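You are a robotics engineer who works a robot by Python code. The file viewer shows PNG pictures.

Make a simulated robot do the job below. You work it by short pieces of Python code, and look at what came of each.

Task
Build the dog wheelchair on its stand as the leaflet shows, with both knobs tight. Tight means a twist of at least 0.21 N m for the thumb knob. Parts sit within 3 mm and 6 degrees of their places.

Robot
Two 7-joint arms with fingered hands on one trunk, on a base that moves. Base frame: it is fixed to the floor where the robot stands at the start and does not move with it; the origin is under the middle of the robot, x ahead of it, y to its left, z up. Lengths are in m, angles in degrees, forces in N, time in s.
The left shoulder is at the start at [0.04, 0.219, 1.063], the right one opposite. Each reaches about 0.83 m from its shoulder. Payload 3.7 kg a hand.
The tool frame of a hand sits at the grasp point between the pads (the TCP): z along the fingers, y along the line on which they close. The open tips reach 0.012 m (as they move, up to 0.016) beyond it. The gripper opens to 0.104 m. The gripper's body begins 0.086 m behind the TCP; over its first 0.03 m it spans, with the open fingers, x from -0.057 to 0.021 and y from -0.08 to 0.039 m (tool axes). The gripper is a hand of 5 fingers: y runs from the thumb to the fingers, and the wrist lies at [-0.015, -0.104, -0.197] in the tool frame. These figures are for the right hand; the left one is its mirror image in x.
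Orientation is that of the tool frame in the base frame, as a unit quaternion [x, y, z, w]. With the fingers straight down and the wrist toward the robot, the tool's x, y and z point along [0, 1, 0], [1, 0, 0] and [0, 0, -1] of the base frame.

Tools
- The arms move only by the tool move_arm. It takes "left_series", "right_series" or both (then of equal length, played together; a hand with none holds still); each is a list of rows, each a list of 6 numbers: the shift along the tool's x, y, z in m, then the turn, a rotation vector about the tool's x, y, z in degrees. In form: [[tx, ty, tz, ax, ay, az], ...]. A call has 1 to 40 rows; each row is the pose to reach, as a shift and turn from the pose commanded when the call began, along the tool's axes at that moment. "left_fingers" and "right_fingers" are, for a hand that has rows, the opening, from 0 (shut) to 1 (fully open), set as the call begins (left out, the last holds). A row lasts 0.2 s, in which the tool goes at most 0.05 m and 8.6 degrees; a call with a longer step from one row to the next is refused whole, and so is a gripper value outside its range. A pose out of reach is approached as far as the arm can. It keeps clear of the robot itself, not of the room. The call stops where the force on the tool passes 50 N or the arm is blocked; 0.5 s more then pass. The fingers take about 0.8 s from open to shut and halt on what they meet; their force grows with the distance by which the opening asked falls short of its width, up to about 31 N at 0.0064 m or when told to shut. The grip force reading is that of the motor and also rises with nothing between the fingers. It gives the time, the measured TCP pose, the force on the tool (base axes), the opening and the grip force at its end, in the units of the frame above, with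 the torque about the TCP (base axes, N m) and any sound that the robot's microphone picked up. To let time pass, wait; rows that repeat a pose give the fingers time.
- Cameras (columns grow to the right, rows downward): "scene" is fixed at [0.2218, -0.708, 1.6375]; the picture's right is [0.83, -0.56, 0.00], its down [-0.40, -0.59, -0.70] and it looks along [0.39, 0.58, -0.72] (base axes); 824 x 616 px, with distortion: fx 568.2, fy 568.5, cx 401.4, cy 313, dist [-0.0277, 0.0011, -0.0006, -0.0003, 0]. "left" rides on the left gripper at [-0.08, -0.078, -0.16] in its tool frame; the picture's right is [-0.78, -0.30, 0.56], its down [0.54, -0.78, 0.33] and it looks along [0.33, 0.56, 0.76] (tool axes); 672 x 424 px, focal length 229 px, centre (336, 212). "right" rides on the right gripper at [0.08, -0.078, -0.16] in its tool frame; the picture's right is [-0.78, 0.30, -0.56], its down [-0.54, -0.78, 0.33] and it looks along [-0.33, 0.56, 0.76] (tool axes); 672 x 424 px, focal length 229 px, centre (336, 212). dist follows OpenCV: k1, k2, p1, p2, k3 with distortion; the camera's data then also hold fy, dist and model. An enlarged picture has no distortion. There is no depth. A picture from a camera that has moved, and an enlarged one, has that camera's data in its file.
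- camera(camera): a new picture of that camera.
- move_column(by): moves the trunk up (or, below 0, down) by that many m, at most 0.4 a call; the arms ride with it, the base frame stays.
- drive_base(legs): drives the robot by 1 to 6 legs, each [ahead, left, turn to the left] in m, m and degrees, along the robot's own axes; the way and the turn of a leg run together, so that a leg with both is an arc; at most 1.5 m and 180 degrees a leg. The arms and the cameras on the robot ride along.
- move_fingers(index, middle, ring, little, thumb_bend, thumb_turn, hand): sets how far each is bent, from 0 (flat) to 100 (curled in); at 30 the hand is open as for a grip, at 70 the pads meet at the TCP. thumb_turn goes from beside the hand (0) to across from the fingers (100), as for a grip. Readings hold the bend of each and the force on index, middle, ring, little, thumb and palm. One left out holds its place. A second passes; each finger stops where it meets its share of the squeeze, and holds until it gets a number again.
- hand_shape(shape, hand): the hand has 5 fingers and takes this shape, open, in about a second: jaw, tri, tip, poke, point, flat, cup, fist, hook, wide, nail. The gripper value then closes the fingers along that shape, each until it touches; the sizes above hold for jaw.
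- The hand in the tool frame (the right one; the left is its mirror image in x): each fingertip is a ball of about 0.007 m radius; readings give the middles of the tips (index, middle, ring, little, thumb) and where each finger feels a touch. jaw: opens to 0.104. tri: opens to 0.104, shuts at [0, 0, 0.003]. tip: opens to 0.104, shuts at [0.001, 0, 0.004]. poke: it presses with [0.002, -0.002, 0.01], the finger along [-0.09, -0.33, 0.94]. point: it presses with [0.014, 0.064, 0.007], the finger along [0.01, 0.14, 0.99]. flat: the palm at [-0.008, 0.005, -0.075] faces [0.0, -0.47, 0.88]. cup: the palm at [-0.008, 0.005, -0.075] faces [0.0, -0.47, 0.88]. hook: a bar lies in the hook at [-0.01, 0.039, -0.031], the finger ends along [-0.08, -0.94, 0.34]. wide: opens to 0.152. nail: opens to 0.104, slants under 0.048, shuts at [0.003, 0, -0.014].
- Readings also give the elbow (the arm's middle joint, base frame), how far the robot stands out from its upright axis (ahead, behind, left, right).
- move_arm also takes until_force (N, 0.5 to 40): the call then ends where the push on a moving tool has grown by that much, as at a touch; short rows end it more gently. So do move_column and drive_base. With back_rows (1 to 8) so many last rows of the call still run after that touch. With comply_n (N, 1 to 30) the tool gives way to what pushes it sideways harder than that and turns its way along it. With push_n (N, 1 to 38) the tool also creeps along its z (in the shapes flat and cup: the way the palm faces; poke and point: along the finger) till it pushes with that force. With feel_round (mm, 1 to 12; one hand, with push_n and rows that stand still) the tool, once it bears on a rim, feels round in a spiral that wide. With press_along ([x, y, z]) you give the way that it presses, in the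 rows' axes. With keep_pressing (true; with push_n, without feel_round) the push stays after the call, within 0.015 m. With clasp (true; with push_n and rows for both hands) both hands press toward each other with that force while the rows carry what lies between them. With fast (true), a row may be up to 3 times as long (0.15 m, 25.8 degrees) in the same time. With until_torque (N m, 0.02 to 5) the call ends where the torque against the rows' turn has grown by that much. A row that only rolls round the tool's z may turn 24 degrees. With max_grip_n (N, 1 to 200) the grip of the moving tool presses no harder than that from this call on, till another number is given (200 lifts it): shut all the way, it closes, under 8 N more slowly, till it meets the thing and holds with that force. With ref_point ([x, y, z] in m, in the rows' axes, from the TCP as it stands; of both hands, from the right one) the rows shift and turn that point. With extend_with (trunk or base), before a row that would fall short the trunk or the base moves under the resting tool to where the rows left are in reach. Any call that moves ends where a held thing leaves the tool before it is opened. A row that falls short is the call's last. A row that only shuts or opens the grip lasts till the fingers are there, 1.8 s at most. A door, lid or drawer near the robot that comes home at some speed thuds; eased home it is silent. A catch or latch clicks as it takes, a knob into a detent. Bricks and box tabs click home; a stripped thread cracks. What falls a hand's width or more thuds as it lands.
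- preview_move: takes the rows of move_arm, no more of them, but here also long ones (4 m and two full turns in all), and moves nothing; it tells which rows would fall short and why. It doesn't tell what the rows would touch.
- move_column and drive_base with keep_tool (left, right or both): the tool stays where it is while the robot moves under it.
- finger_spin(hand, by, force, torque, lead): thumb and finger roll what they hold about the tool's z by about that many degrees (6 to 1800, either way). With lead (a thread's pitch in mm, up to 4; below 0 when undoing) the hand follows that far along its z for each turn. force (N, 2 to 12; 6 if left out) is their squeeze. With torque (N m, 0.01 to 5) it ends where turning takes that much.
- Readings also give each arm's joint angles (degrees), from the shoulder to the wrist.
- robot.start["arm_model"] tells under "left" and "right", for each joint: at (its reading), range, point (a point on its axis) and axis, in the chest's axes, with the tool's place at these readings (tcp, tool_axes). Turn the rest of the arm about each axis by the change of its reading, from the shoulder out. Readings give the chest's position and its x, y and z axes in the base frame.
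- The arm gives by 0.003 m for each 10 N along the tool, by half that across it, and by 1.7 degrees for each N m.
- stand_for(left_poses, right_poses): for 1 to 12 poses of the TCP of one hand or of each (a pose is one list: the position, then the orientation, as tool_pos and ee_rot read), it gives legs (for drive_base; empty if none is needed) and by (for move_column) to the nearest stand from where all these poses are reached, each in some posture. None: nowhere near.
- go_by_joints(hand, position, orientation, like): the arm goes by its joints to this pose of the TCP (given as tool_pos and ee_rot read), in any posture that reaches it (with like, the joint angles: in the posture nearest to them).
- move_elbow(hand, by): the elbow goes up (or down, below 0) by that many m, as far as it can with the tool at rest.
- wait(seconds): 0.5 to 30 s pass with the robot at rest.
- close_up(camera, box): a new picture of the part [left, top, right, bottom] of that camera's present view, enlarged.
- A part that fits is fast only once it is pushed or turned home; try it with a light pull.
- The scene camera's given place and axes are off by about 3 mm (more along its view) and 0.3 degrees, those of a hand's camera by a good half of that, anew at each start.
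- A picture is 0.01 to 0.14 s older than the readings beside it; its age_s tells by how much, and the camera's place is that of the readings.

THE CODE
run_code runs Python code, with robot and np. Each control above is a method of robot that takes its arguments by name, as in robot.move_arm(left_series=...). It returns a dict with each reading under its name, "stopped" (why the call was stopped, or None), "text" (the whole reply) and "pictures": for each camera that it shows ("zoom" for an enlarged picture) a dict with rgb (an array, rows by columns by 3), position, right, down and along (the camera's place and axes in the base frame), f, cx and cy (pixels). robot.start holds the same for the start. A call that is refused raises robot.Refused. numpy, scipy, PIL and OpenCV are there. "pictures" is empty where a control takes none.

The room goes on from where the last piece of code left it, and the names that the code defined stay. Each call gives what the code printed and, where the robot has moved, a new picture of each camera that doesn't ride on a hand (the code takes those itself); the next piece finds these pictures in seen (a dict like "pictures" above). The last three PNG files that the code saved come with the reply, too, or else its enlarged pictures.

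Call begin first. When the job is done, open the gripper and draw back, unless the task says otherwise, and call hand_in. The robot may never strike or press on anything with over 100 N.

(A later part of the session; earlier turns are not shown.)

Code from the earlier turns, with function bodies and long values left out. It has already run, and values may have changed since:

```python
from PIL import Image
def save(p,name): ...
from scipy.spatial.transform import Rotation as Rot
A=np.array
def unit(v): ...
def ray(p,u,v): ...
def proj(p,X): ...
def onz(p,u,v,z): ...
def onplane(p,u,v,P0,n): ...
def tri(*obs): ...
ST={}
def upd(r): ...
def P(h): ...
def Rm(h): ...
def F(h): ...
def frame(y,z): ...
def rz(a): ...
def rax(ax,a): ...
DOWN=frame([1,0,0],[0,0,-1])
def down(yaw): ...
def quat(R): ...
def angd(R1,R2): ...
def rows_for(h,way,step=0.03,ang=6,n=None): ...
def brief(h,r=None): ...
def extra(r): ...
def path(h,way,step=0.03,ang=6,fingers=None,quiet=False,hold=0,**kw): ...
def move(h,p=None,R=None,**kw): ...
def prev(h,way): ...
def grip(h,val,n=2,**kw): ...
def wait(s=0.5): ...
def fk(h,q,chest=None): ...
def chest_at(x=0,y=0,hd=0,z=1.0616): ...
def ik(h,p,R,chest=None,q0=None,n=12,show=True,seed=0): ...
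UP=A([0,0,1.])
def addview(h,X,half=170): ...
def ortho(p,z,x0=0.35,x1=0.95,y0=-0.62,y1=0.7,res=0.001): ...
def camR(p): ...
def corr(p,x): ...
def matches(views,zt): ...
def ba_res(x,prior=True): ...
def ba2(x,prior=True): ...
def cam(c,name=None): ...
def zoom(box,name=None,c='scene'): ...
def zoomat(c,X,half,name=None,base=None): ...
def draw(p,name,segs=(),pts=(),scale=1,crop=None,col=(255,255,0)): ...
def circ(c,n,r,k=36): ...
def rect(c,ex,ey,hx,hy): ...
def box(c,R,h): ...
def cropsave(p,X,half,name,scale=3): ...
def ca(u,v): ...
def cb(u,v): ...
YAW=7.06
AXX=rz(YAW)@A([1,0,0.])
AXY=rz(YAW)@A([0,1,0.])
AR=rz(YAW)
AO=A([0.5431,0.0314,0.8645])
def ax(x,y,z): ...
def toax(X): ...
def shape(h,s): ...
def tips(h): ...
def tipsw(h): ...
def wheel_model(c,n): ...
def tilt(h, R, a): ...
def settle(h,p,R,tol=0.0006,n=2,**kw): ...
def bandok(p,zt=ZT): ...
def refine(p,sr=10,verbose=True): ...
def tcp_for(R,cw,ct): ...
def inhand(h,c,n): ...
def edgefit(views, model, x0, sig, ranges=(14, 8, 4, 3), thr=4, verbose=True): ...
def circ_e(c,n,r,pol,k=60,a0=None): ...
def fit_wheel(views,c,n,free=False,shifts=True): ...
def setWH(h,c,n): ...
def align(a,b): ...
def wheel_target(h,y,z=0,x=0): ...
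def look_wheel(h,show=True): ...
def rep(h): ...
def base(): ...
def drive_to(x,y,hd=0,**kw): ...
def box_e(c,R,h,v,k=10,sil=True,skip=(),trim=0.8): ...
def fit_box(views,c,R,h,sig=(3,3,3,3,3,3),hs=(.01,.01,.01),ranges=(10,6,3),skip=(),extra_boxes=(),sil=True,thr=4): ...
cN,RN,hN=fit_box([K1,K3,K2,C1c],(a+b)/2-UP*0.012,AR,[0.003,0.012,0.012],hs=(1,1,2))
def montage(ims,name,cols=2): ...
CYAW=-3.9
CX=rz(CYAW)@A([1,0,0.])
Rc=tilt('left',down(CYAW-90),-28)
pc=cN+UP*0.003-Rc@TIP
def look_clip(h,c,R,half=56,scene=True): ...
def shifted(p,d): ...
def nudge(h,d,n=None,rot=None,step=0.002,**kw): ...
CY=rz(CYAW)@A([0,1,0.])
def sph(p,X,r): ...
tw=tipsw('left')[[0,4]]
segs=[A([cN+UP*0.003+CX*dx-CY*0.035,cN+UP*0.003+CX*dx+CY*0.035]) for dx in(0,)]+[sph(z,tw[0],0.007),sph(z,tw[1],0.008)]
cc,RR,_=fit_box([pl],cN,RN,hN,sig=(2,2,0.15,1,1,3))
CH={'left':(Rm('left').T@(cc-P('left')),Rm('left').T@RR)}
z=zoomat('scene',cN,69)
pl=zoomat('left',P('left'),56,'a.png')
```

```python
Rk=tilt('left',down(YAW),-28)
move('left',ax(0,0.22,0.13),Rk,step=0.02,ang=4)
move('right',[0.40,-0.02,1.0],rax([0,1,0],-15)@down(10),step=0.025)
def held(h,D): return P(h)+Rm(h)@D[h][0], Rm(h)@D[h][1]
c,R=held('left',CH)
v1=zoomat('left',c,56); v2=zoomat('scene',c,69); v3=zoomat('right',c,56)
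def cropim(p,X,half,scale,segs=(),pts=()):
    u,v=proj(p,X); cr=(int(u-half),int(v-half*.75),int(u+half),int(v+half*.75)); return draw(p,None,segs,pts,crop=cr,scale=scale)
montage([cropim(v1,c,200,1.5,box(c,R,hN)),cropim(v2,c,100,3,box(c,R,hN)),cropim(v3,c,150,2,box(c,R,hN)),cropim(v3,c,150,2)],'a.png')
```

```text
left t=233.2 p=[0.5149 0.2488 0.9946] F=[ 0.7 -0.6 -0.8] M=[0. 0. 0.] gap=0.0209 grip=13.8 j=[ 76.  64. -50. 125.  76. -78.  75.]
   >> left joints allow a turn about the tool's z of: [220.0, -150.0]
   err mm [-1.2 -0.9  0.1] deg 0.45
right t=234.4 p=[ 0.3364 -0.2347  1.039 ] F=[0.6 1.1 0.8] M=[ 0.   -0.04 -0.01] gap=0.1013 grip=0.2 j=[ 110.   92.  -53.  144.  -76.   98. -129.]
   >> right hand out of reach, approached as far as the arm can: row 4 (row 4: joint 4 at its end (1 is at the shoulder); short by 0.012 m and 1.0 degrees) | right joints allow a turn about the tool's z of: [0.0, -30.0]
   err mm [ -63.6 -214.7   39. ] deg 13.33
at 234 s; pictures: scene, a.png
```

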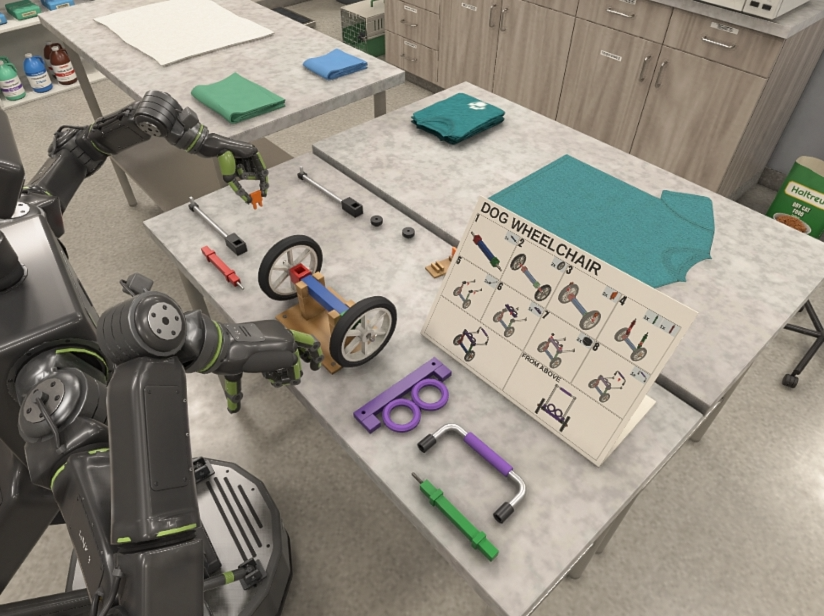

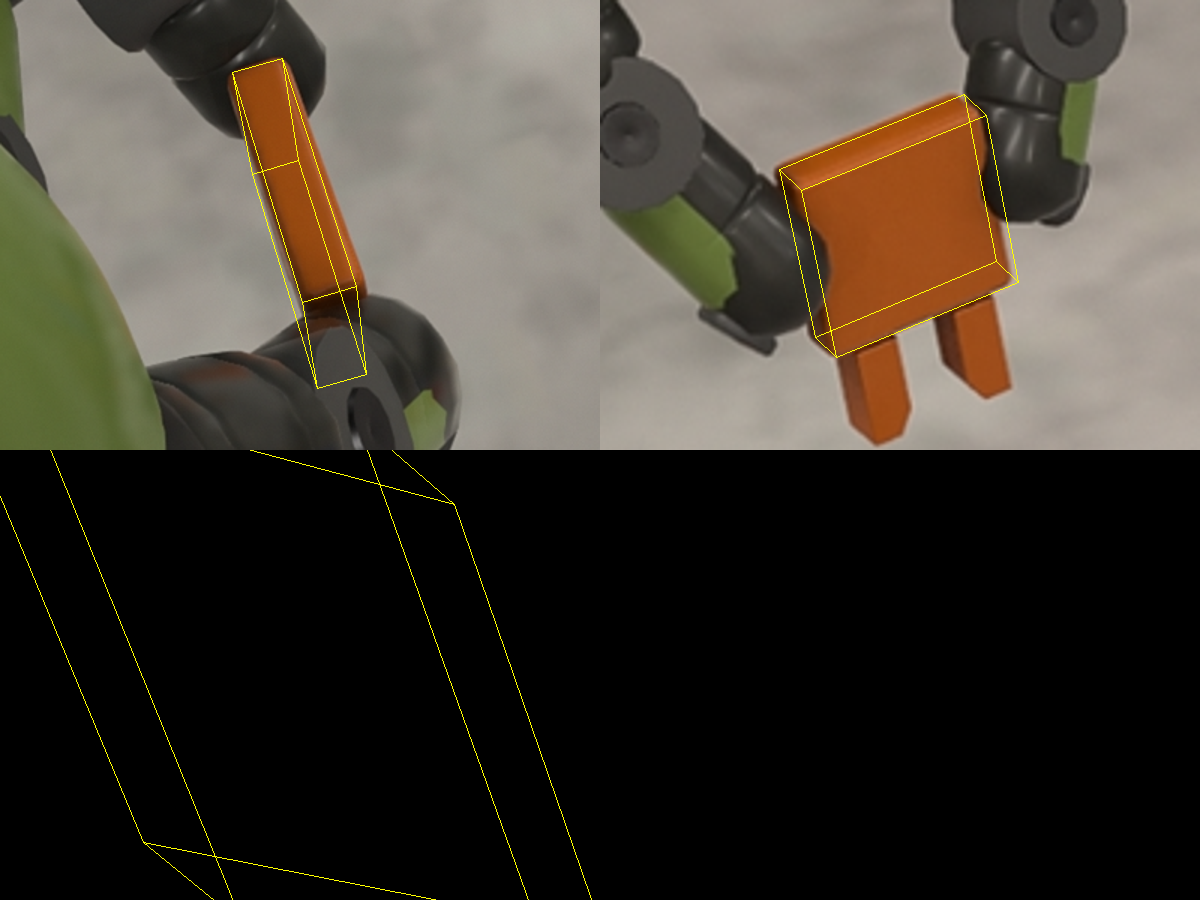

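```python
CAMT={'left':A([-0.08,-0.078,-0.16]),'right':A([0.08,-0.078,-0.16])}
CAMR={h:Rm(h).T@camR(cam(h)) for h in('left','right')}
def fakecam(h,p,R):
    RR=R@CAMR[h]; return dict(position=p+R@CAMT[h],right=RR[:,0],down=RR[:,1],along=RR[:,2],f=229.4,cx=336,cy=212)
tgt=ax(0,0.136,0.01)
for cp in (ax(-0.24,0.155,0.13),):
  for yaw,pit in((0,0),(0,-25),(20,-25),(30,0),(45,-25)):
    R=rz(yaw)@rax([0,1,0],pit)@DOWN; p=cp-R@CAMT['right']
    print(yaw,pit,'tcp',p.round(3),'px',proj(fakecam('right',p,R),tgt).round(0))
    ik('right',p,R,chest_at(-0.08,0.10,0,1.055),n=1)
ik('left',ax(0,0.138,0.025),Rk,chest_at(-0.08,0.10,0,1.055),n=1);
```

```text
0 0 tcp [0.364 0.076 0.834] px [332.  54.]
  q [ 100.   22. -105.  117. -124.   81.  -79.] margin 27 elbow [ 0.26 -0.22  1.1 ] wrist [0.26 0.06 1.03]
0 -25 tcp [0.424 0.076 0.882] px [267. 151.]
  q [  97.   23. -105.  120. -152.   89.  -75.] margin 12 elbow [ 0.26 -0.22  1.08] wrist [0.25 0.06 1.02]
20 -25 tcp [0.443 0.128 0.882] px [326. 199.]
  q [  94.   24. -102.  114. -155.   66.  -90.] margin 9 elbow [ 0.26 -0.23  1.07] wrist [0.28 0.05 1.02]
30 0 tcp [0.393 0.125 0.834] px [413. 150.]
  q [  95.   23. -101.  107. -121.   61. -115.] margin 37 elbow [ 0.26 -0.22  1.08] wrist [0.31 0.06 1.03]
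45 -25 tcp [0.44  0.197 0.882] px [387. 268.]
  q [  85.   23.  -91.  103. -144.   43. -121.] margin 20 elbow [ 0.26 -0.23  1.03] wrist [0.32 0.06 1.02]
  q [ 73.  33. -65.  92.  54. -65.  72.] margin 50 elbow [0.22 0.48 0.98] wrist [0.41 0.26 1.06]
at 234 s; pictures: none, as the robot has not moved
```

```python
drive_to(-0.08,0.10,0,keep_tool='left')
Rv=rax([0,1,0],-8)@DOWN; pv=ax(-0.245,0.16,0.135)-Rv@CAMT['right']; print(pv)
way=[([0.30,-0.12,1.0],Rv),(pv+A([-0.02,0,0.08]),Rv),(pv,Rv)]
prev('right',way)
path('right',way,step=0.02,fingers=0.1,max_grip_n=20)
c,R=held('left',CH)
p=cam('right','a.png'); v4=zoomat('right',ax(0,0.136,0.005),56,'b.png',base=p); v3=zoomat('right',c,56,'c.png',base=p)
```

```text
base [-0.0808  0.1021  0.4   ] None
[0.3798 0.0801 0.8519]
every row is in reach
right fingertips at the last pose, as now bent (base frame): [[0.438, 0.088, 0.858], [0.439, 0.07, 0.857], [0.367, 0.054, 0.906], [0.365, 0.043, 0.913], [0.324, 0.079, 0.843]]
right t=244.0 p=[0.3829 0.0785 0.8526] F=[0.5 0.2 0.3] M=[-0.03 -0.02 -0.01] gap=0.0092 grip=0.1 j=[  86.   24.  -91.  119. -140.   94.  -86.]
   >> right joints allow a turn about the tool's z of: [280.0, -60.0]
at 244 s; pictures: scene, a.png, b.png, c.png
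```

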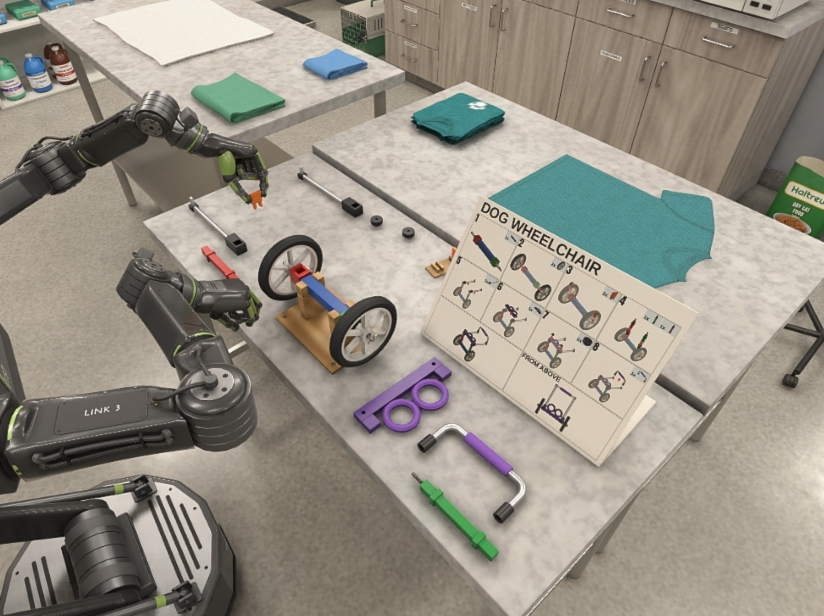

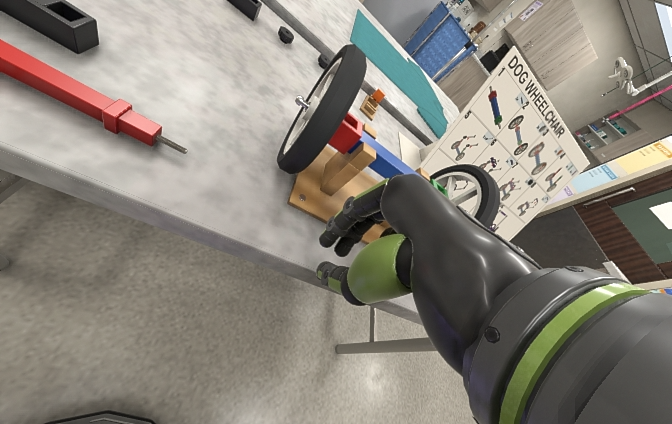

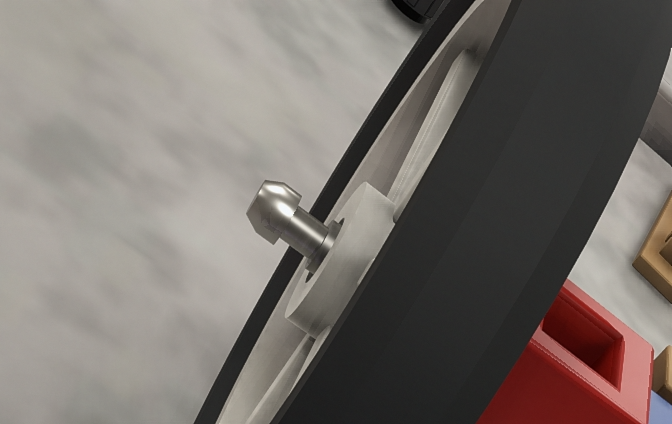

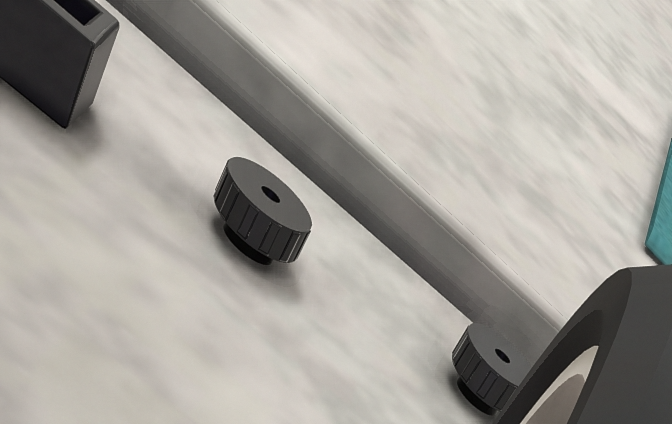

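```python
for nm,uv in(('shoulder',(323,247)),('head',(288,221)),('tip',(254,198))):
    print(nm,toax(onplane(v4,*uv,AO,AXX))*1000)
def clip_target(h,x,y,z,D=None):
    s=1 if h=='left' else -1; ct,Rt=(D or CH)[h]
    Rw=Rm(h)@Rt; nrm=AXY*np.sign(Rw[:,0]@AXY); Rd=np.column_stack([nrm,np.cross(UP,nrm),UP]); R=Rd@Rt.T
    return ax(x,s*y,z)-R@ct,R
v1=zoomat('left',c,56); v2=zoomat('scene',c,69)
PRONG=[(A([0,s*0.0062,-0.0175]),A([0.0021,0.003,0.006]),((2,1),(2,-1))) for s in(1,-1)]
c2_,R2_,_=fit_box([v1,v2],c,R,hN,sig=(2,2,2,3,3,3)); print(toax(c2_)*1000, Rot.from_matrix(rz(YAW+90).T@R2_).as_euler('xyz',degrees=True))
p,R=clip_target('left',0,0.165,0.07); move('left',p,R,step=0.01)
p,R=clip_target('left',0,0.150,0.042); move('left',p,R,step=0.004,until_force=2)
def clip_model(c,R): return box(c,R,hN)+sum([box(c+R@o,R,hb) for o,hb,_ in PRONG],[])
c,R=held('left',CH)
v1=zoomat('left',c-UP*0.02,56); v2=zoomat('scene',c,69); v3=zoomat('right',c-UP*0.02,56)
montage([draw(v1,None,clip_model(c,R)),cropim(v2,c,130,2.3,clip_model(c,R)),draw(v3,None,clip_model(c,R)),draw(v3,None)],'a.png')
```

```text
shoulder [ -0.     134.4739  -2.3036]
head [ -0.     142.1262  -2.2762]
tip [  0.     149.1837  -2.6188]
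edgefit n 74 med px 0.44 inl 0.73 x [-0.34   0.729 -1.021 -0.165 -0.358  2.056  0.007 -0.     0.004]
[ -0.1116 217.9425 124.6348] [-0.1018 -1.8123  0.0763]
left t=246.6 p=[0.5192 0.1976 0.9406] F=[0.1 0.8 0.7] M=[-0.01  0.02  0.01] gap=0.0198 grip=14.1 j=[ 75.  37. -60.  95.  58. -69.  72.]
   >> left joints allow a turn about the tool's z of: [120.0, -110.0]
   err mm [-3.2 -0.8  0.7] deg 0.3
left t=248.9 p=[0.5241 0.1833 0.9122] F=[0.6 0.7 0.6] M=[ 0.02 -0.01 -0.02] gap=0.0199 grip=13.4 j=[ 72.  35. -62.  94.  54. -67.  73.]
   >> left joints allow a turn about the tool's z of: [120.0, -110.0]
   err mm [-0.2 -0.2  0.3] deg 0.26
at 249 s; pictures: scene, a.png
```

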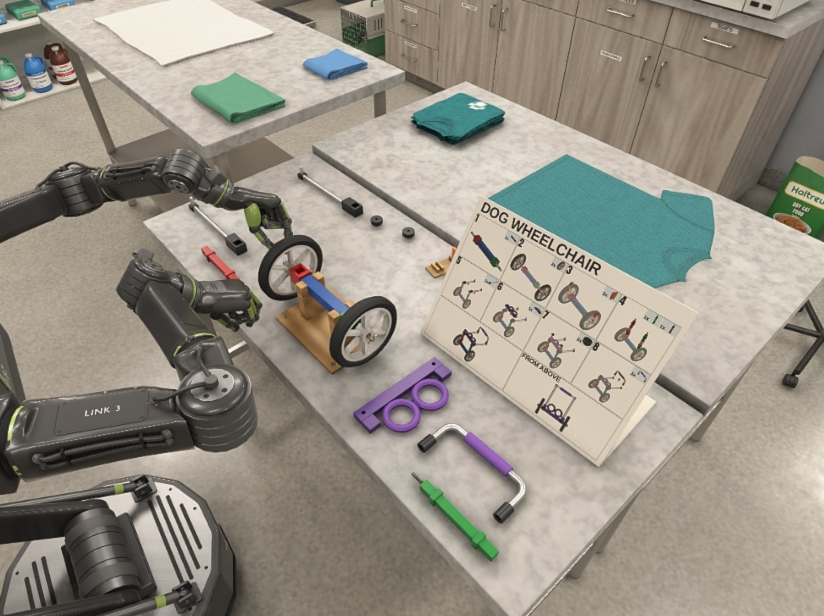

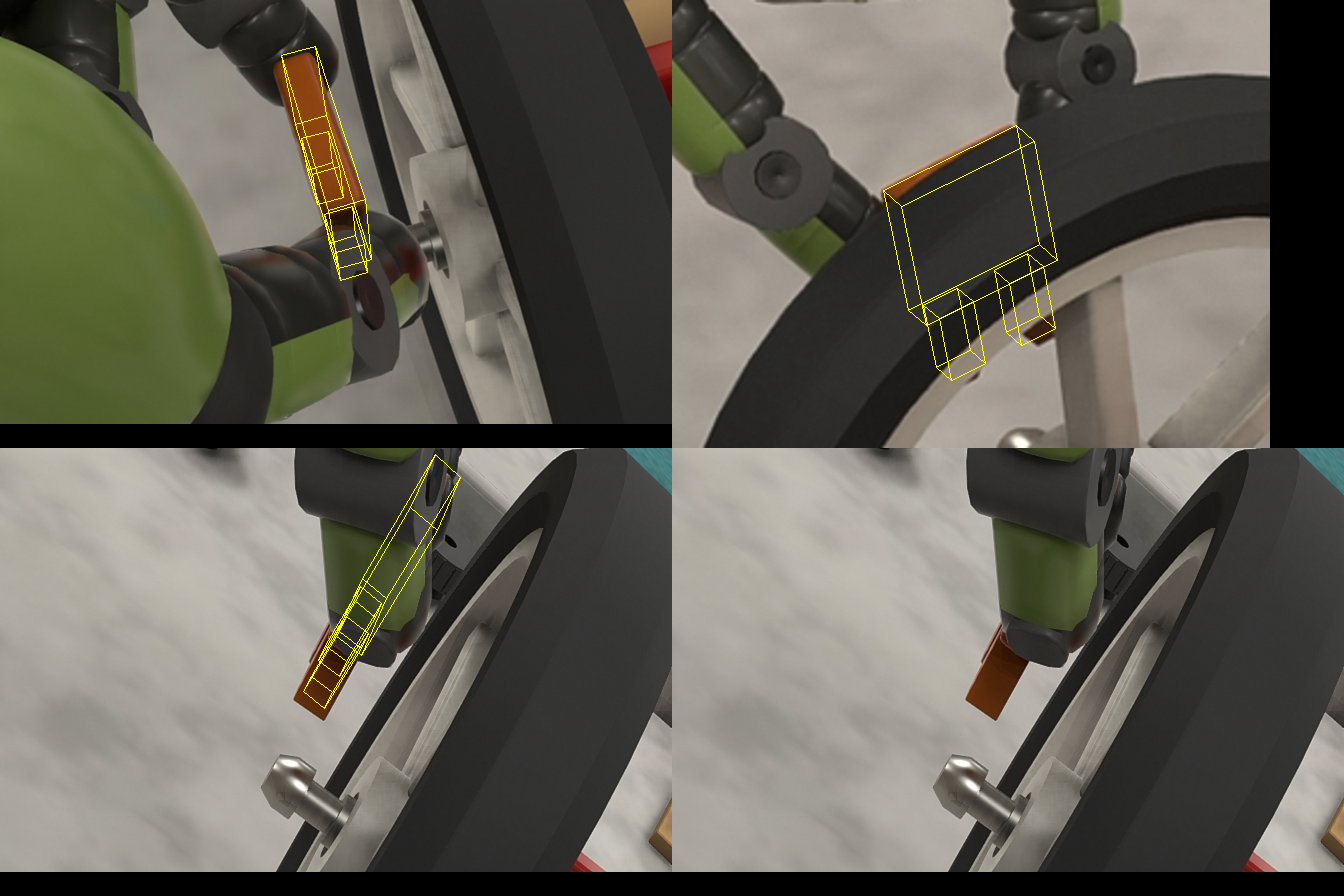

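```python
X,e=tri((v1,434,238),(v3,343,364)); print('shoulder',toax(X)*1000,e)
for nm,uv in(('shoulder',(343,364)),('head',(305,338))): print(nm,toax(onplane(v3,*uv,AO,AXX))*1000)
for uv in((295,249),(323,271)): print('prong',toax(onplane(v3,*uv,AO-AXX*0.008,AXX))*1000)
print('model',toax(c)*1000)
c2_,R2_,_=fit_box([v1],c,R,hN,sig=(1,1,.2,.3,.3,2)); print(toax(c2_)*1000)
print('shoulder from left cam at z=0',toax(onz(v1,434,238,AO[2]))*1000)
refine(cam('right')); refine(cam('left'))
```

```text
shoulder [ -1.0086 134.813    0.6392] [0.4957 0.4957]
shoulder [ -0.     135.197    0.0315]
head [ -0.     143.2127  -0.3312]
prong [ -8.     152.7117  16.4154]
prong [ -8.     147.1314  16.3532]
model [ -0.2067 149.8171  42.2735]
edgefit n 35 med px 0.37 inl 0.83 x [-0.456  0.231 -0.033 -0.736 -0.132  1.663 -0.003 -0.    -0.   ]
[ -0.6305 150.1021  42.2401]
shoulder from left cam at z=0 [ -0.7968 134.2364   0.    ]
refine right 59 shift mm (base) [3.12 0.4  0.3 ] rot [-0.12  0.05  0.01] res 0.24
refine left 182 shift mm (base) [0.02 0.64 0.54] rot [-0.01  0.01 -0.02] res 0.19
at 249 s; pictures: none, as the robot has not moved
```

```python
nudge('left',-UP*0.004)
nudge('left',-AXY*0.0112,until_force=2)
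nudge('left',-UP*0.005,until_force=2)
def look2(h,o,s):
    g=ax(0,s*0.138,0.004)
    v1=zoomat(h,g,56); v3=zoomat(o,g,56); save(v1,'a.png'); cropim(v3,g,130,3).save('b.png'); u,v=proj(v3,g); return v1,v3,(int(u-130),int(v-97.5))
v1,v3,o=look2('left','right',1)
```

```text
left p=[0.5248 0.1835 0.9068] Fax=[-0.4  0.9  0. ] Max=[-0.02  0.    0.02] gap=0.0199 ff=[13.1, 0.1, 0.0, 0.1, 13.1, 0.0] 
left p=[0.5265 0.1707 0.9078] Fax=[ 0.2  0.5 -0.7] Max=[-0.02  0.01  0.01] gap=0.0199 ff=[13.1, 0.1, 0.0, 0.1, 13.0, 0.1] 
left p=[0.5266 0.172  0.9015] Fax=[0.3 0.5 0.4] Max=[ 0.03 -0.01  0.  ] gap=0.0199 ff=[13.1, 0.0, 0.1, 0.0, 13.1, 0.0]
at 252 s; pictures: scene, a.png, b.png
```

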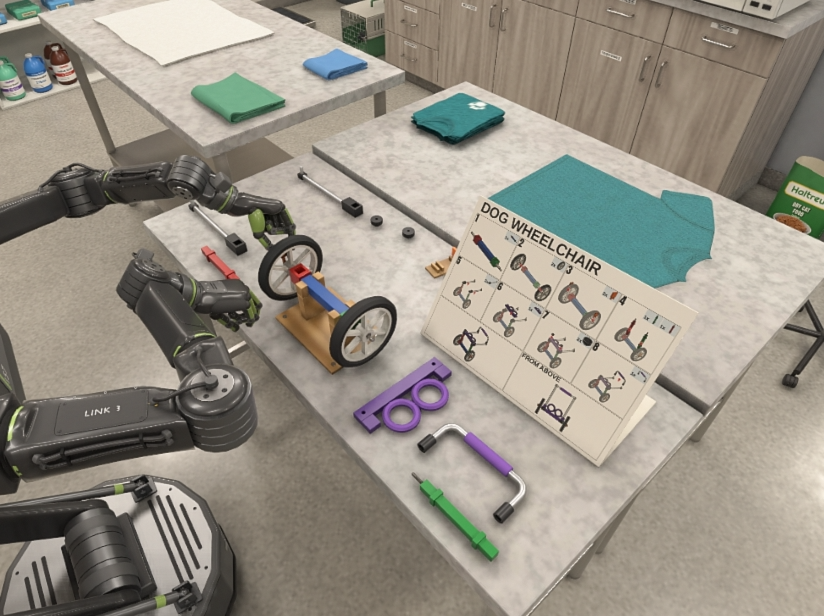

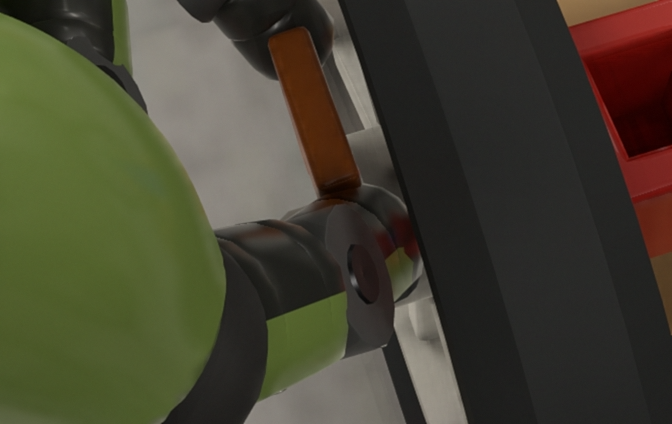

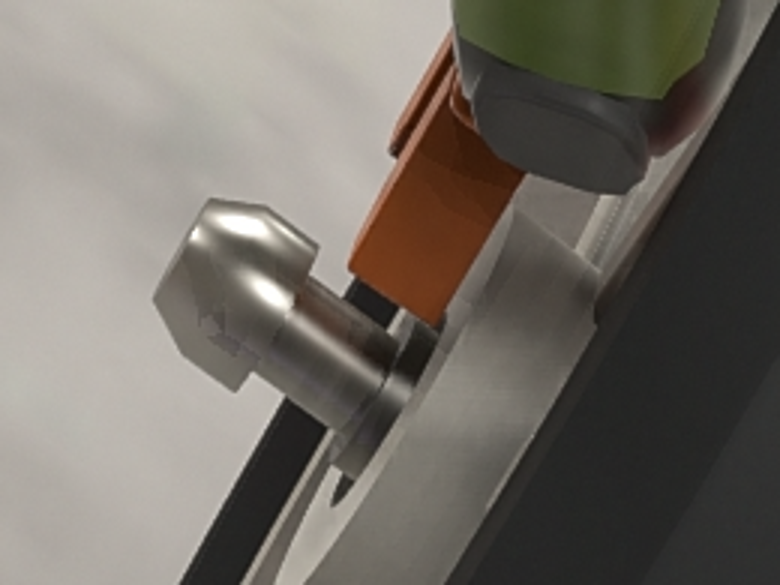

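```python
def px(uv): return (o[0]+uv[0]/3,o[1]+uv[1]/3)
for nm,uv in(('sh top',(413,318)),('sh bot',(328,462)),('head top',(319,247)),('head bot',(238,392))): print(nm,toax(onplane(v3,*px(uv),AO,AXX))*1000)
for uv in((349,268),(440,329)): print('prong',toax(onplane(v3,*px(uv),AO-AXX*0.008,AXX))*1000)
```

```text
sh top [ -0.     136.2472   3.5349]
sh bot [  0.     135.7234  -7.9394]
head top [  0.     142.9949   3.5595]
head bot [  0.     142.4582  -7.6758]
prong [ -8.     141.6054   8.0508]
prong [ -8.     135.488    8.4295]
at 252 s; pictures: none, as the robot has not moved
```

```python
nudge('left',AXY*0.0008)
nudge('left',-UP*0.007,step=0.0007,until_force=2.5)
v1,v3,o=look2('left','right',1)
```

```text
left p=[0.527  0.174  0.9025] Fax=[0.3 0.2 0.1] Max=[0.01 0.02 0.01] gap=0.0199 ff=[13.1, 0.1, 0.0, 0.0, 13.1, 0.0] 
left p=[0.5263 0.1731 0.8964] Fax=[-1.4  0.4  0.5] Max=[0.   0.02 0.02] gap=0.0201 ff=[12.8, 0.1, 0.0, 0.1, 13.7, 0.0]
at 255 s; pictures: scene, a.png, b.png
```

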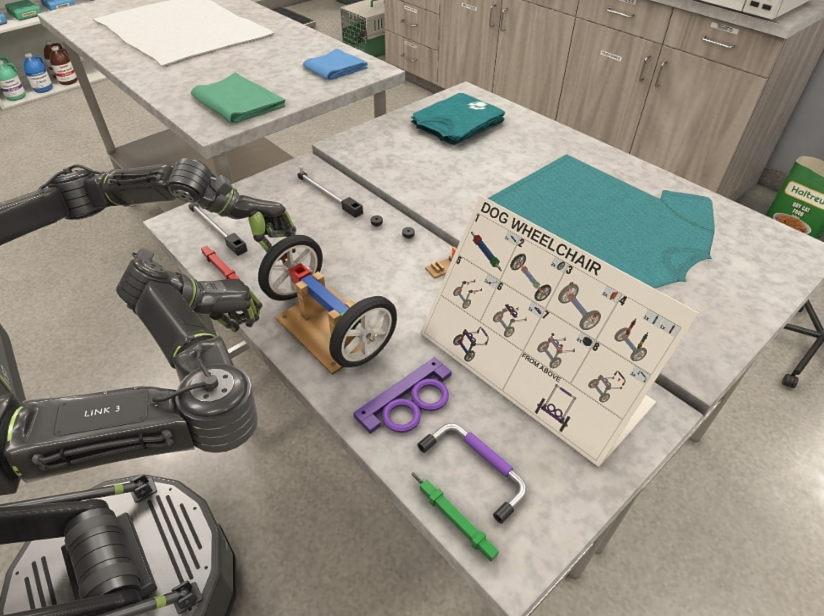

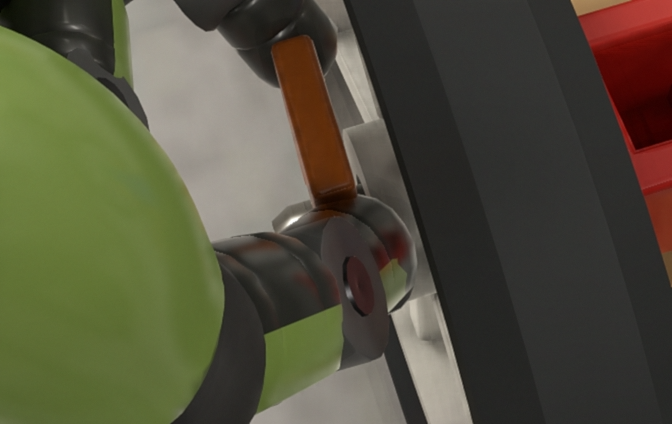

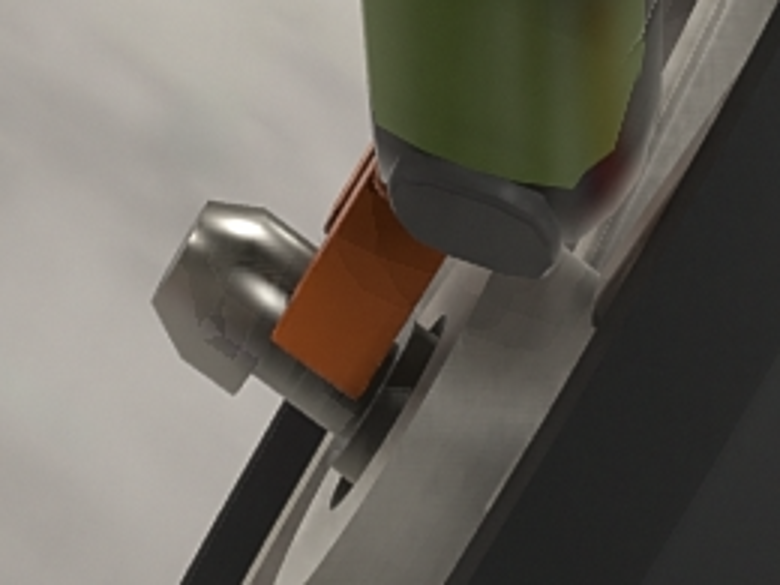

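```python
for uv in((274,338),(357,398)): print('prong',toax(onplane(v3,*px(uv),AO-AXX*0.008,AXX))*1000)
for nm,uv in(('sh top',(413,320)),('head bot',(237,394))): print(nm,toax(onplane(v3,*px(uv),AO,AXX))*1000)
nudge('left',-UP*0.004,step=0.0007,until_force=4)
v1,v3,o=look2('left','right',1)
```

```text
prong [ -8.     143.0378   1.5027]
prong [ -8.     137.2499   1.5628]
sh top [  0.     136.1997   3.4745]
head bot [  0.     142.4622  -7.7763]
left p=[0.5279 0.1729 0.8934] Fax=[-1.   0.9  3.3] Max=[-0.01  0.02 -0.06] gap=0.0199 ff=[12.7, 0.0, 0.1, 0.0, 13.2, 0.0]
at 256 s; pictures: scene, a.png, b.png
```

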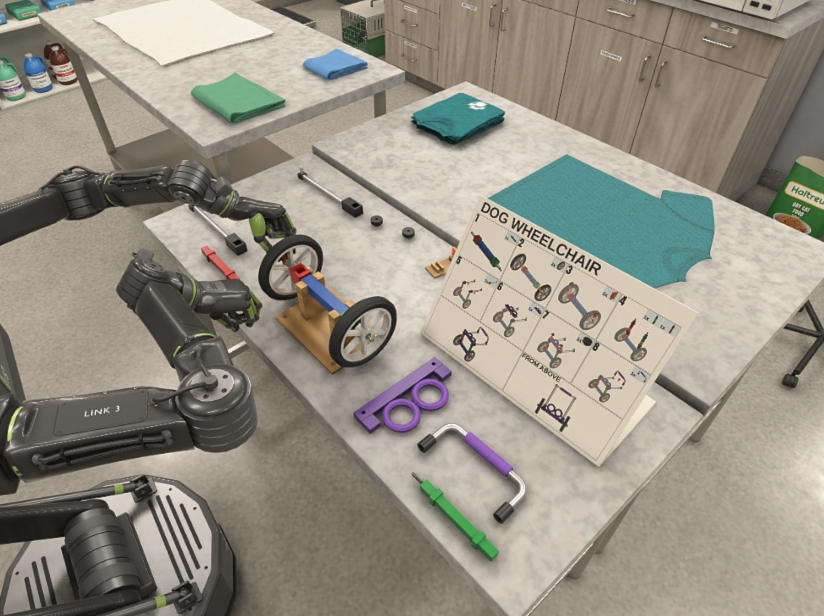

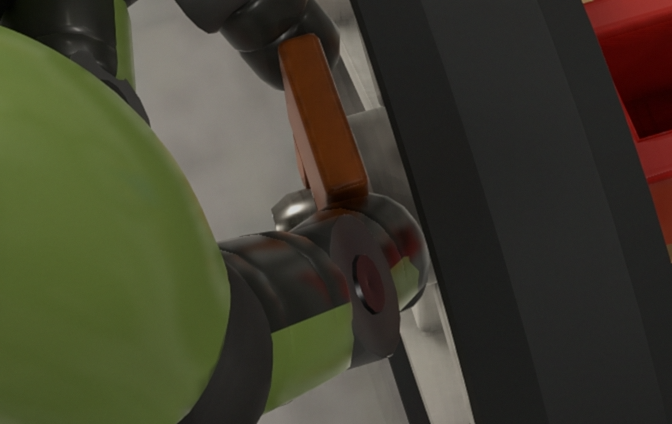

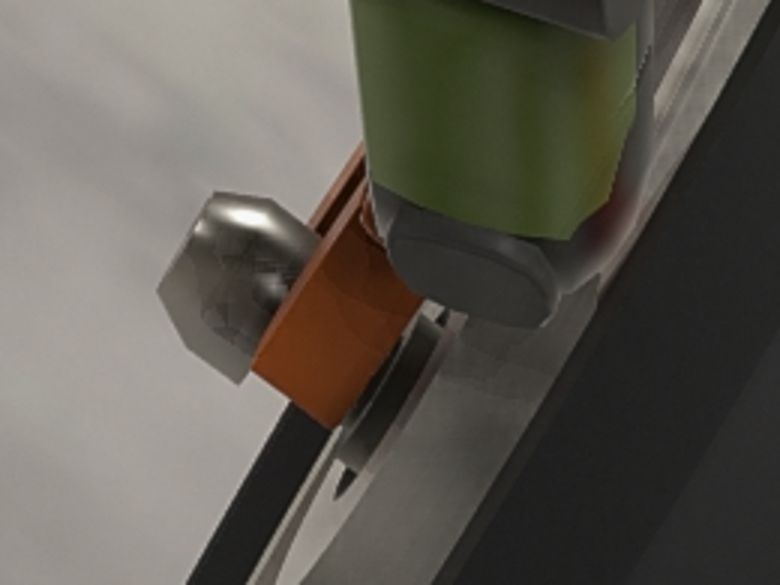

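```python
for uv in((251,369),(333,431),(362,185)): print('prong',toax(onplane(v3,*px(uv),AO-AXX*0.008,AXX))*1000)
for nm,uv in(('sh top',(418,312)),('head bot',(241,384)),('tip bot',(159,290))): print(nm,toax(onplane(v3,*px(uv),AO,AXX))*1000)
hN=A([0.0028,0.0116,0.0113])
c,R=held('left',CH)
c2_,R2_,_=fit_box([v1],c,R,hN,sig=(1,1,.2,4,4,2),sil=False); print(toax(c2_)*1000,Rot.from_matrix(rz(YAW+90).T@R2_).as_euler('xyz',degrees=True))
draw(v1,'a.png',box(c2_,R2_,hN),scale=3,crop=(220,0,460,300));
```

```text
prong [ -8.     143.1963  -1.0842]
prong [ -8.     137.3536  -1.1991]
prong [ -8.     143.4582  12.7741]
sh top [  0.     136.2147   4.0977]
head bot [ -0.     142.5835  -7.054 ]
tip bot [ -0.     149.4735  -5.1432]
edgefit n 59 med px 0.42 inl 0.81 x [ 0.167 -0.98   0.077  1.347  3.002  0.9    0.009  0.     0.   ]
[  2.3454 138.0184  23.5615] [ 2.6471 -1.4122  0.6081]
at 256 s; pictures: a.png
```

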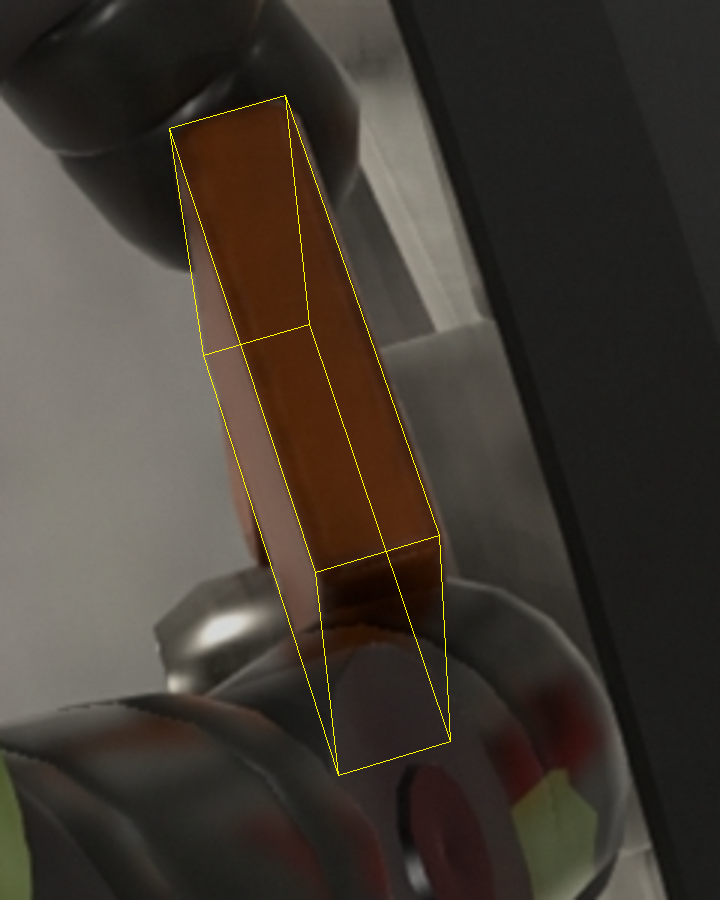

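```python
nudge('left',UP*0.003,step=0.001)
nudge('left',-AXY*0.0006-AXX*0.0013)
v1,v3,o=look2('left','right',1); i1=Image.open('b.png').copy()
nudge('left',-UP*0.005,step=0.0007,until_force=4)
v1,v3,o=look2('left','right',1); montage([i1,Image.open('b.png')],'b.png')
```

```text
left p=[0.5275 0.1733 0.8938] Fax=[-0.2  0.8  1.6] Max=[-0.04 -0.01  0.  ] gap=0.0197 ff=[12.9, 0.1, 0.0, 0.0, 12.7, 0.0] 
left p=[0.5268 0.1724 0.8933] Fax=[-0.7  0.2  0.6] Max=[-0.05  0.01 -0.01] gap=0.0197 ff=[13.1, 0.0, 0.0, 0.1, 12.5, 0.1] 
left p=[0.5253 0.1718 0.8933] Fax=[ 0.6 -0.7  2.8] Max=[-0.   -0.04  0.05] gap=0.0198 ff=[13.4, 0.1, 0.0, 0.0, 12.6, 0.0] STOP stopped in row 8 (left hand): the force on the tool changed by as much as was asked; the c
at 259 s; pictures: scene, a.png, b.png
```

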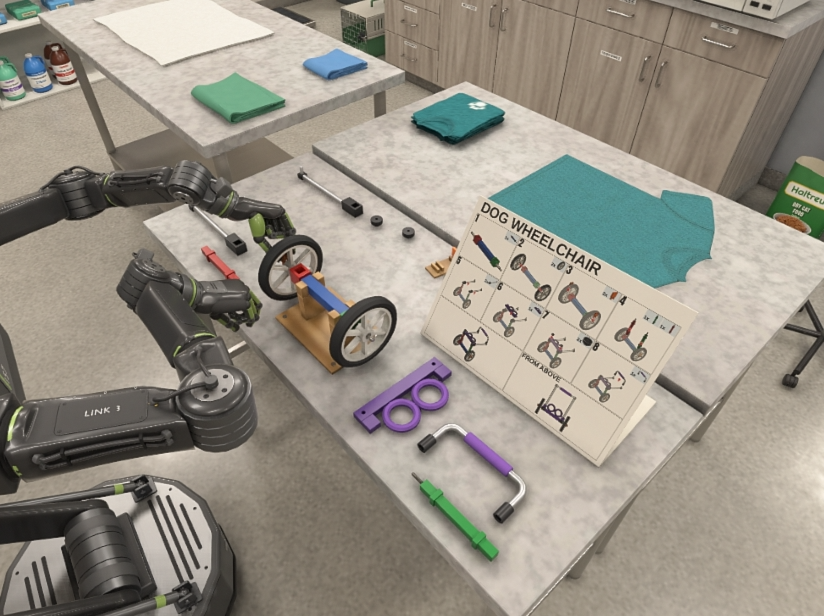

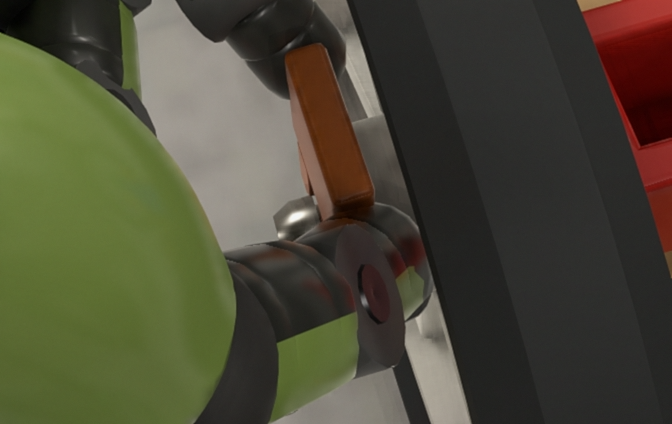

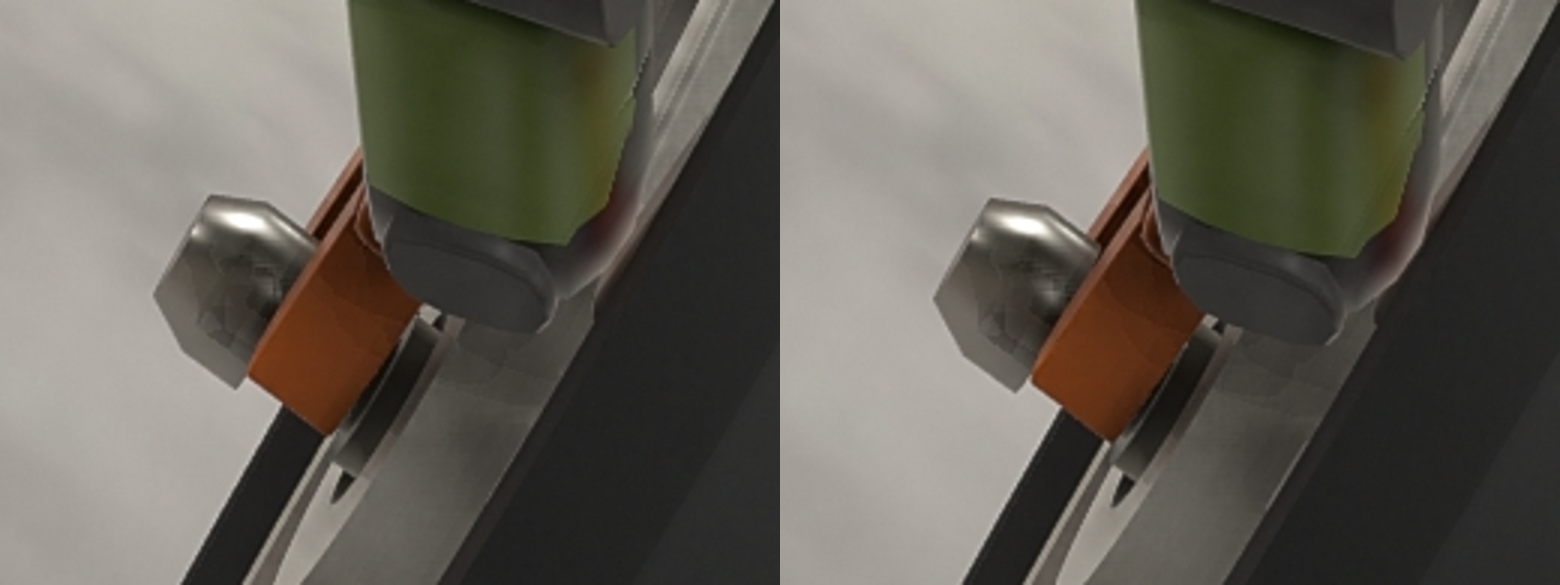

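```python
grip('left',0.0,n=2,max_grip_n=20)
for i in range(3):
    r=nudge('left',-UP*0.002,step=0.0007,max_grip_n=20)
    if F('left')[2]>9: break
v1,v3,o=look2('left','right',1)
```

```text
left t=259.9 p=[0.5255 0.1719 0.8933] F=[ 0.9 -0.7  2.7] M=[ 0.03 -0.03 -0.05] gap=0.0199 grip=19.8 j=[ 72.  34. -64.  94.  52. -66.  75.]
   >> left joints allow a turn about the tool's z of: [120.0, -110.0]
left p=[0.5251 0.1722 0.8929] Fax=[ 0.6 -0.1  4.8] Max=[ 0.01 -0.03  0.03] gap=0.0196 ff=[19.9, 0.1, 0.0, 0.0, 18.7, 0.0] 
left p=[0.5262 0.1714 0.8927] Fax=[0.2 0.1 5.7] Max=[-0.02  0.   -0.02] gap=0.0193 ff=[19.7, 0.0, 0.1, 0.1, 18.8, 0.0] 
left p=[0.524  0.1742 0.8878] Fax=[-0.6  1.8  3.8] Max=[-0.02  0.03  0.17] gap=0.0215 ff=[18.1, 0.1, 0.0, 0.0, 18.7, 0.0]
at 262 s; pictures: scene, a.png, b.png
```

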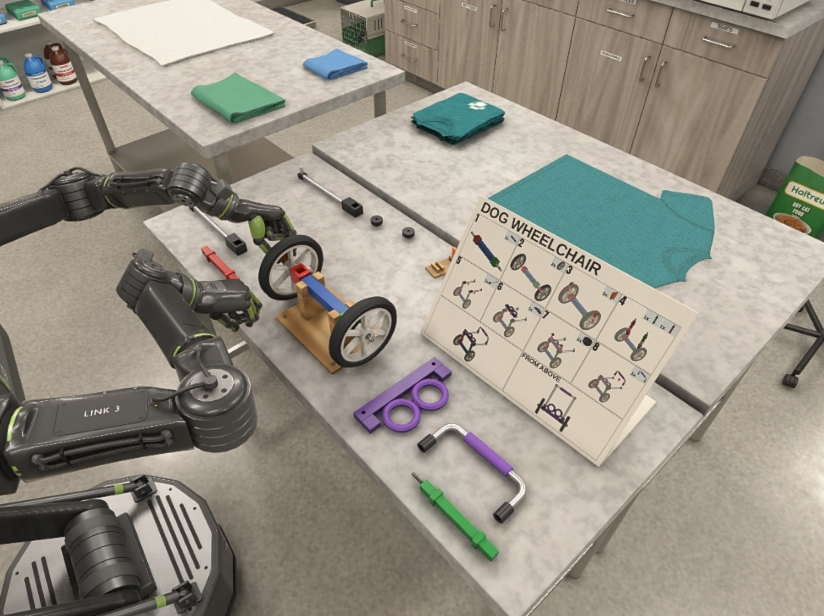

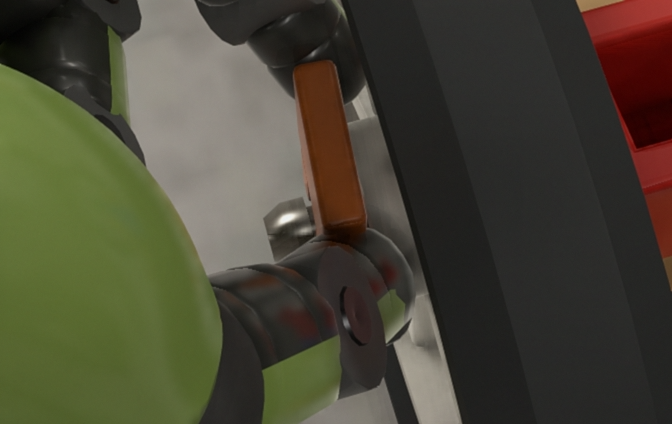

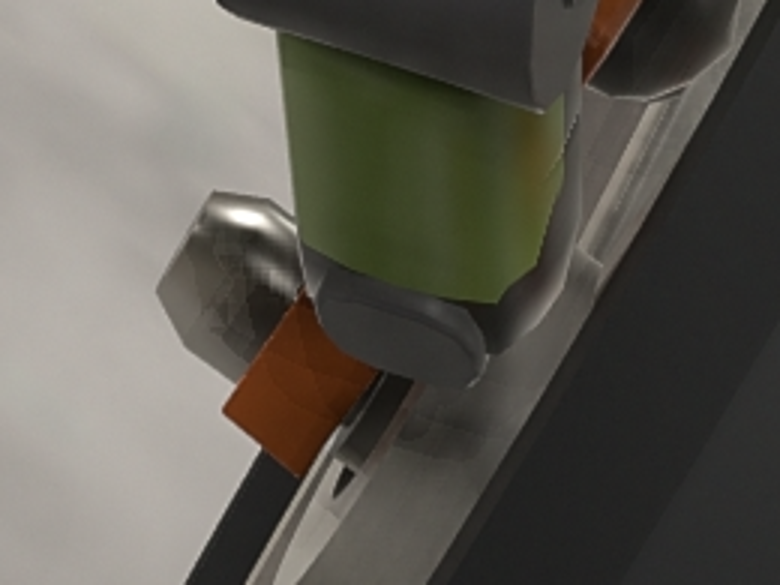

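```python
for uv in((222,410),(300,477)): print('prong',toax(onplane(v3,*px(uv),AO-AXX*0.009,AXX))*1000)
for nm,uv in(('tip bot',(158,290)),('tip top',(215,191))): print(nm,toax(onplane(v3,*px(uv),AO,AXX))*1000)
c,R=held('left',CH)
c2_,R2_,_=fit_box([v1],c,R,hN,sig=(2,2,.5,4,4,5),sil=False,ranges=(16,10,6,3)); print(toax(c2_)*1000,Rot.from_matrix(rz(YAW+90).T@R2_).as_euler('xyz',degrees=True))
print('hand',toax(P('left'))*1000,Rot.from_matrix(AR.T@Rm('left')@Rk.T@AR).as_rotvec()*57.3,tips('left')[[0,4]],ST['left_touch'])
draw(v1,'a.png',box(c2_,R2_,hN),scale=3,crop=(220,0,460,300));
```

```text
prong [ -9.     143.4359  -3.9223]
prong [ -9.     137.5892  -4.5095]
tip bot [ -0.     149.5358  -5.2159]
tip top [ -0.     149.6842   2.4145]
edgefit n 54 med px 0.33 inl 0.81 x [ 2.174 -2.353  0.581  2.28  -2.528 -6.051  0.008  0.001  0.   ]
[  0.4795 138.1874  18.4602] [-2.5372 -1.8545 -5.362 ]
hand [ -1.4038 144.0648  23.3   ] [-2.3553  0.0209  2.8376] [[-0.0081  0.0156  0.0042]
 [-0.0013 -0.0156  0.0023]] [[-0.0061, 0.0121, 0.0039], None, None, None, [-0.001, -0.0113, 0.0029]]
at 262 s; pictures: a.png
```

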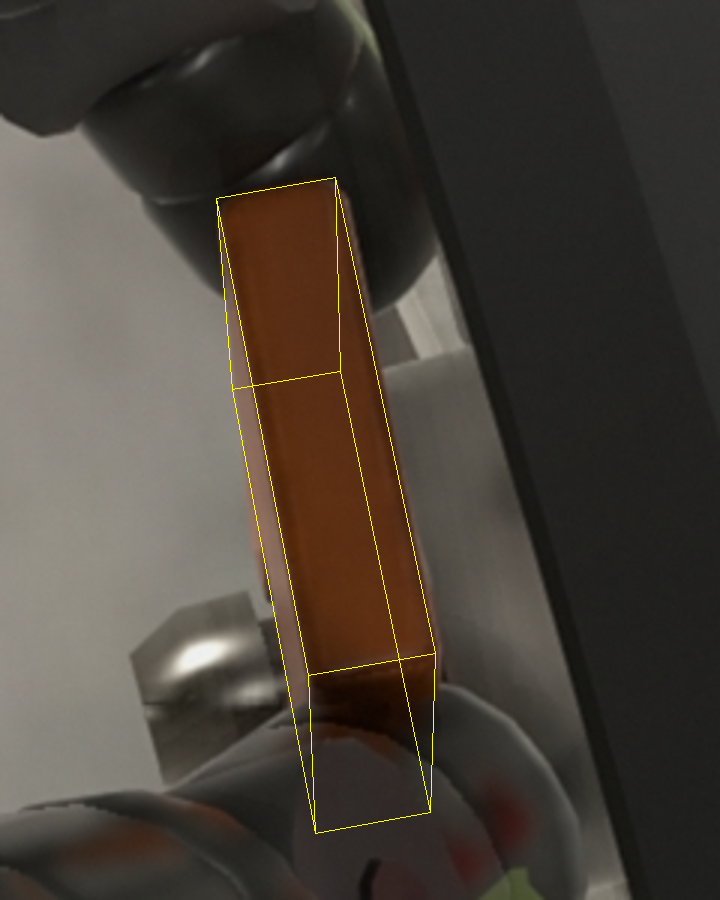

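```python
grip('left',0.0,n=2,max_grip_n=10); print(tips('left')[[0,4]])
for i in range(4):
    nudge('left',UP*0.0015,step=0.0007); print(tips('left')[[0,4]])
    if F('left')[2]<0.3: break
v1,v3,o=look2('left','right',1)
```

```text
left t=263.4 p=[0.5255 0.1719 0.8862] F=[ 1.3 -1.1 -0.5] M=[-0.02 -0.06 -0.04] gap=0.019 grip=10.8 j=[ 71.  34. -64.  94.  52. -65.  76.]
   >> left joints allow a turn about the tool's z of: [120.0, -110.0]
[[-0.0002  0.0177  0.0034]
 [-0.002  -0.016   0.0029]]
left p=[0.5249 0.1716 0.8876] Fax=[0.6 0.2 0.3] Max=[-0.01 -0.06  0.02] gap=0.0192 ff=[9.6, 0.0, 0.0, 0.1, 8.8, 0.0] 
[[-0.0002  0.0177  0.0034]
 [-0.0005 -0.0168  0.0032]]
left p=[0.5252 0.1712 0.89  ] Fax=[ 1.2  0.4 -1.4] Max=[-0.02 -0.04 -0.01] gap=0.0192 ff=[9.6, 0.1, 0.0, 0.0, 8.7, 0.0] 
[[-0.0002  0.0177  0.0034]
 [-0.0005 -0.0168  0.0032]]
at 265 s; pictures: scene, a.png, b.png
```

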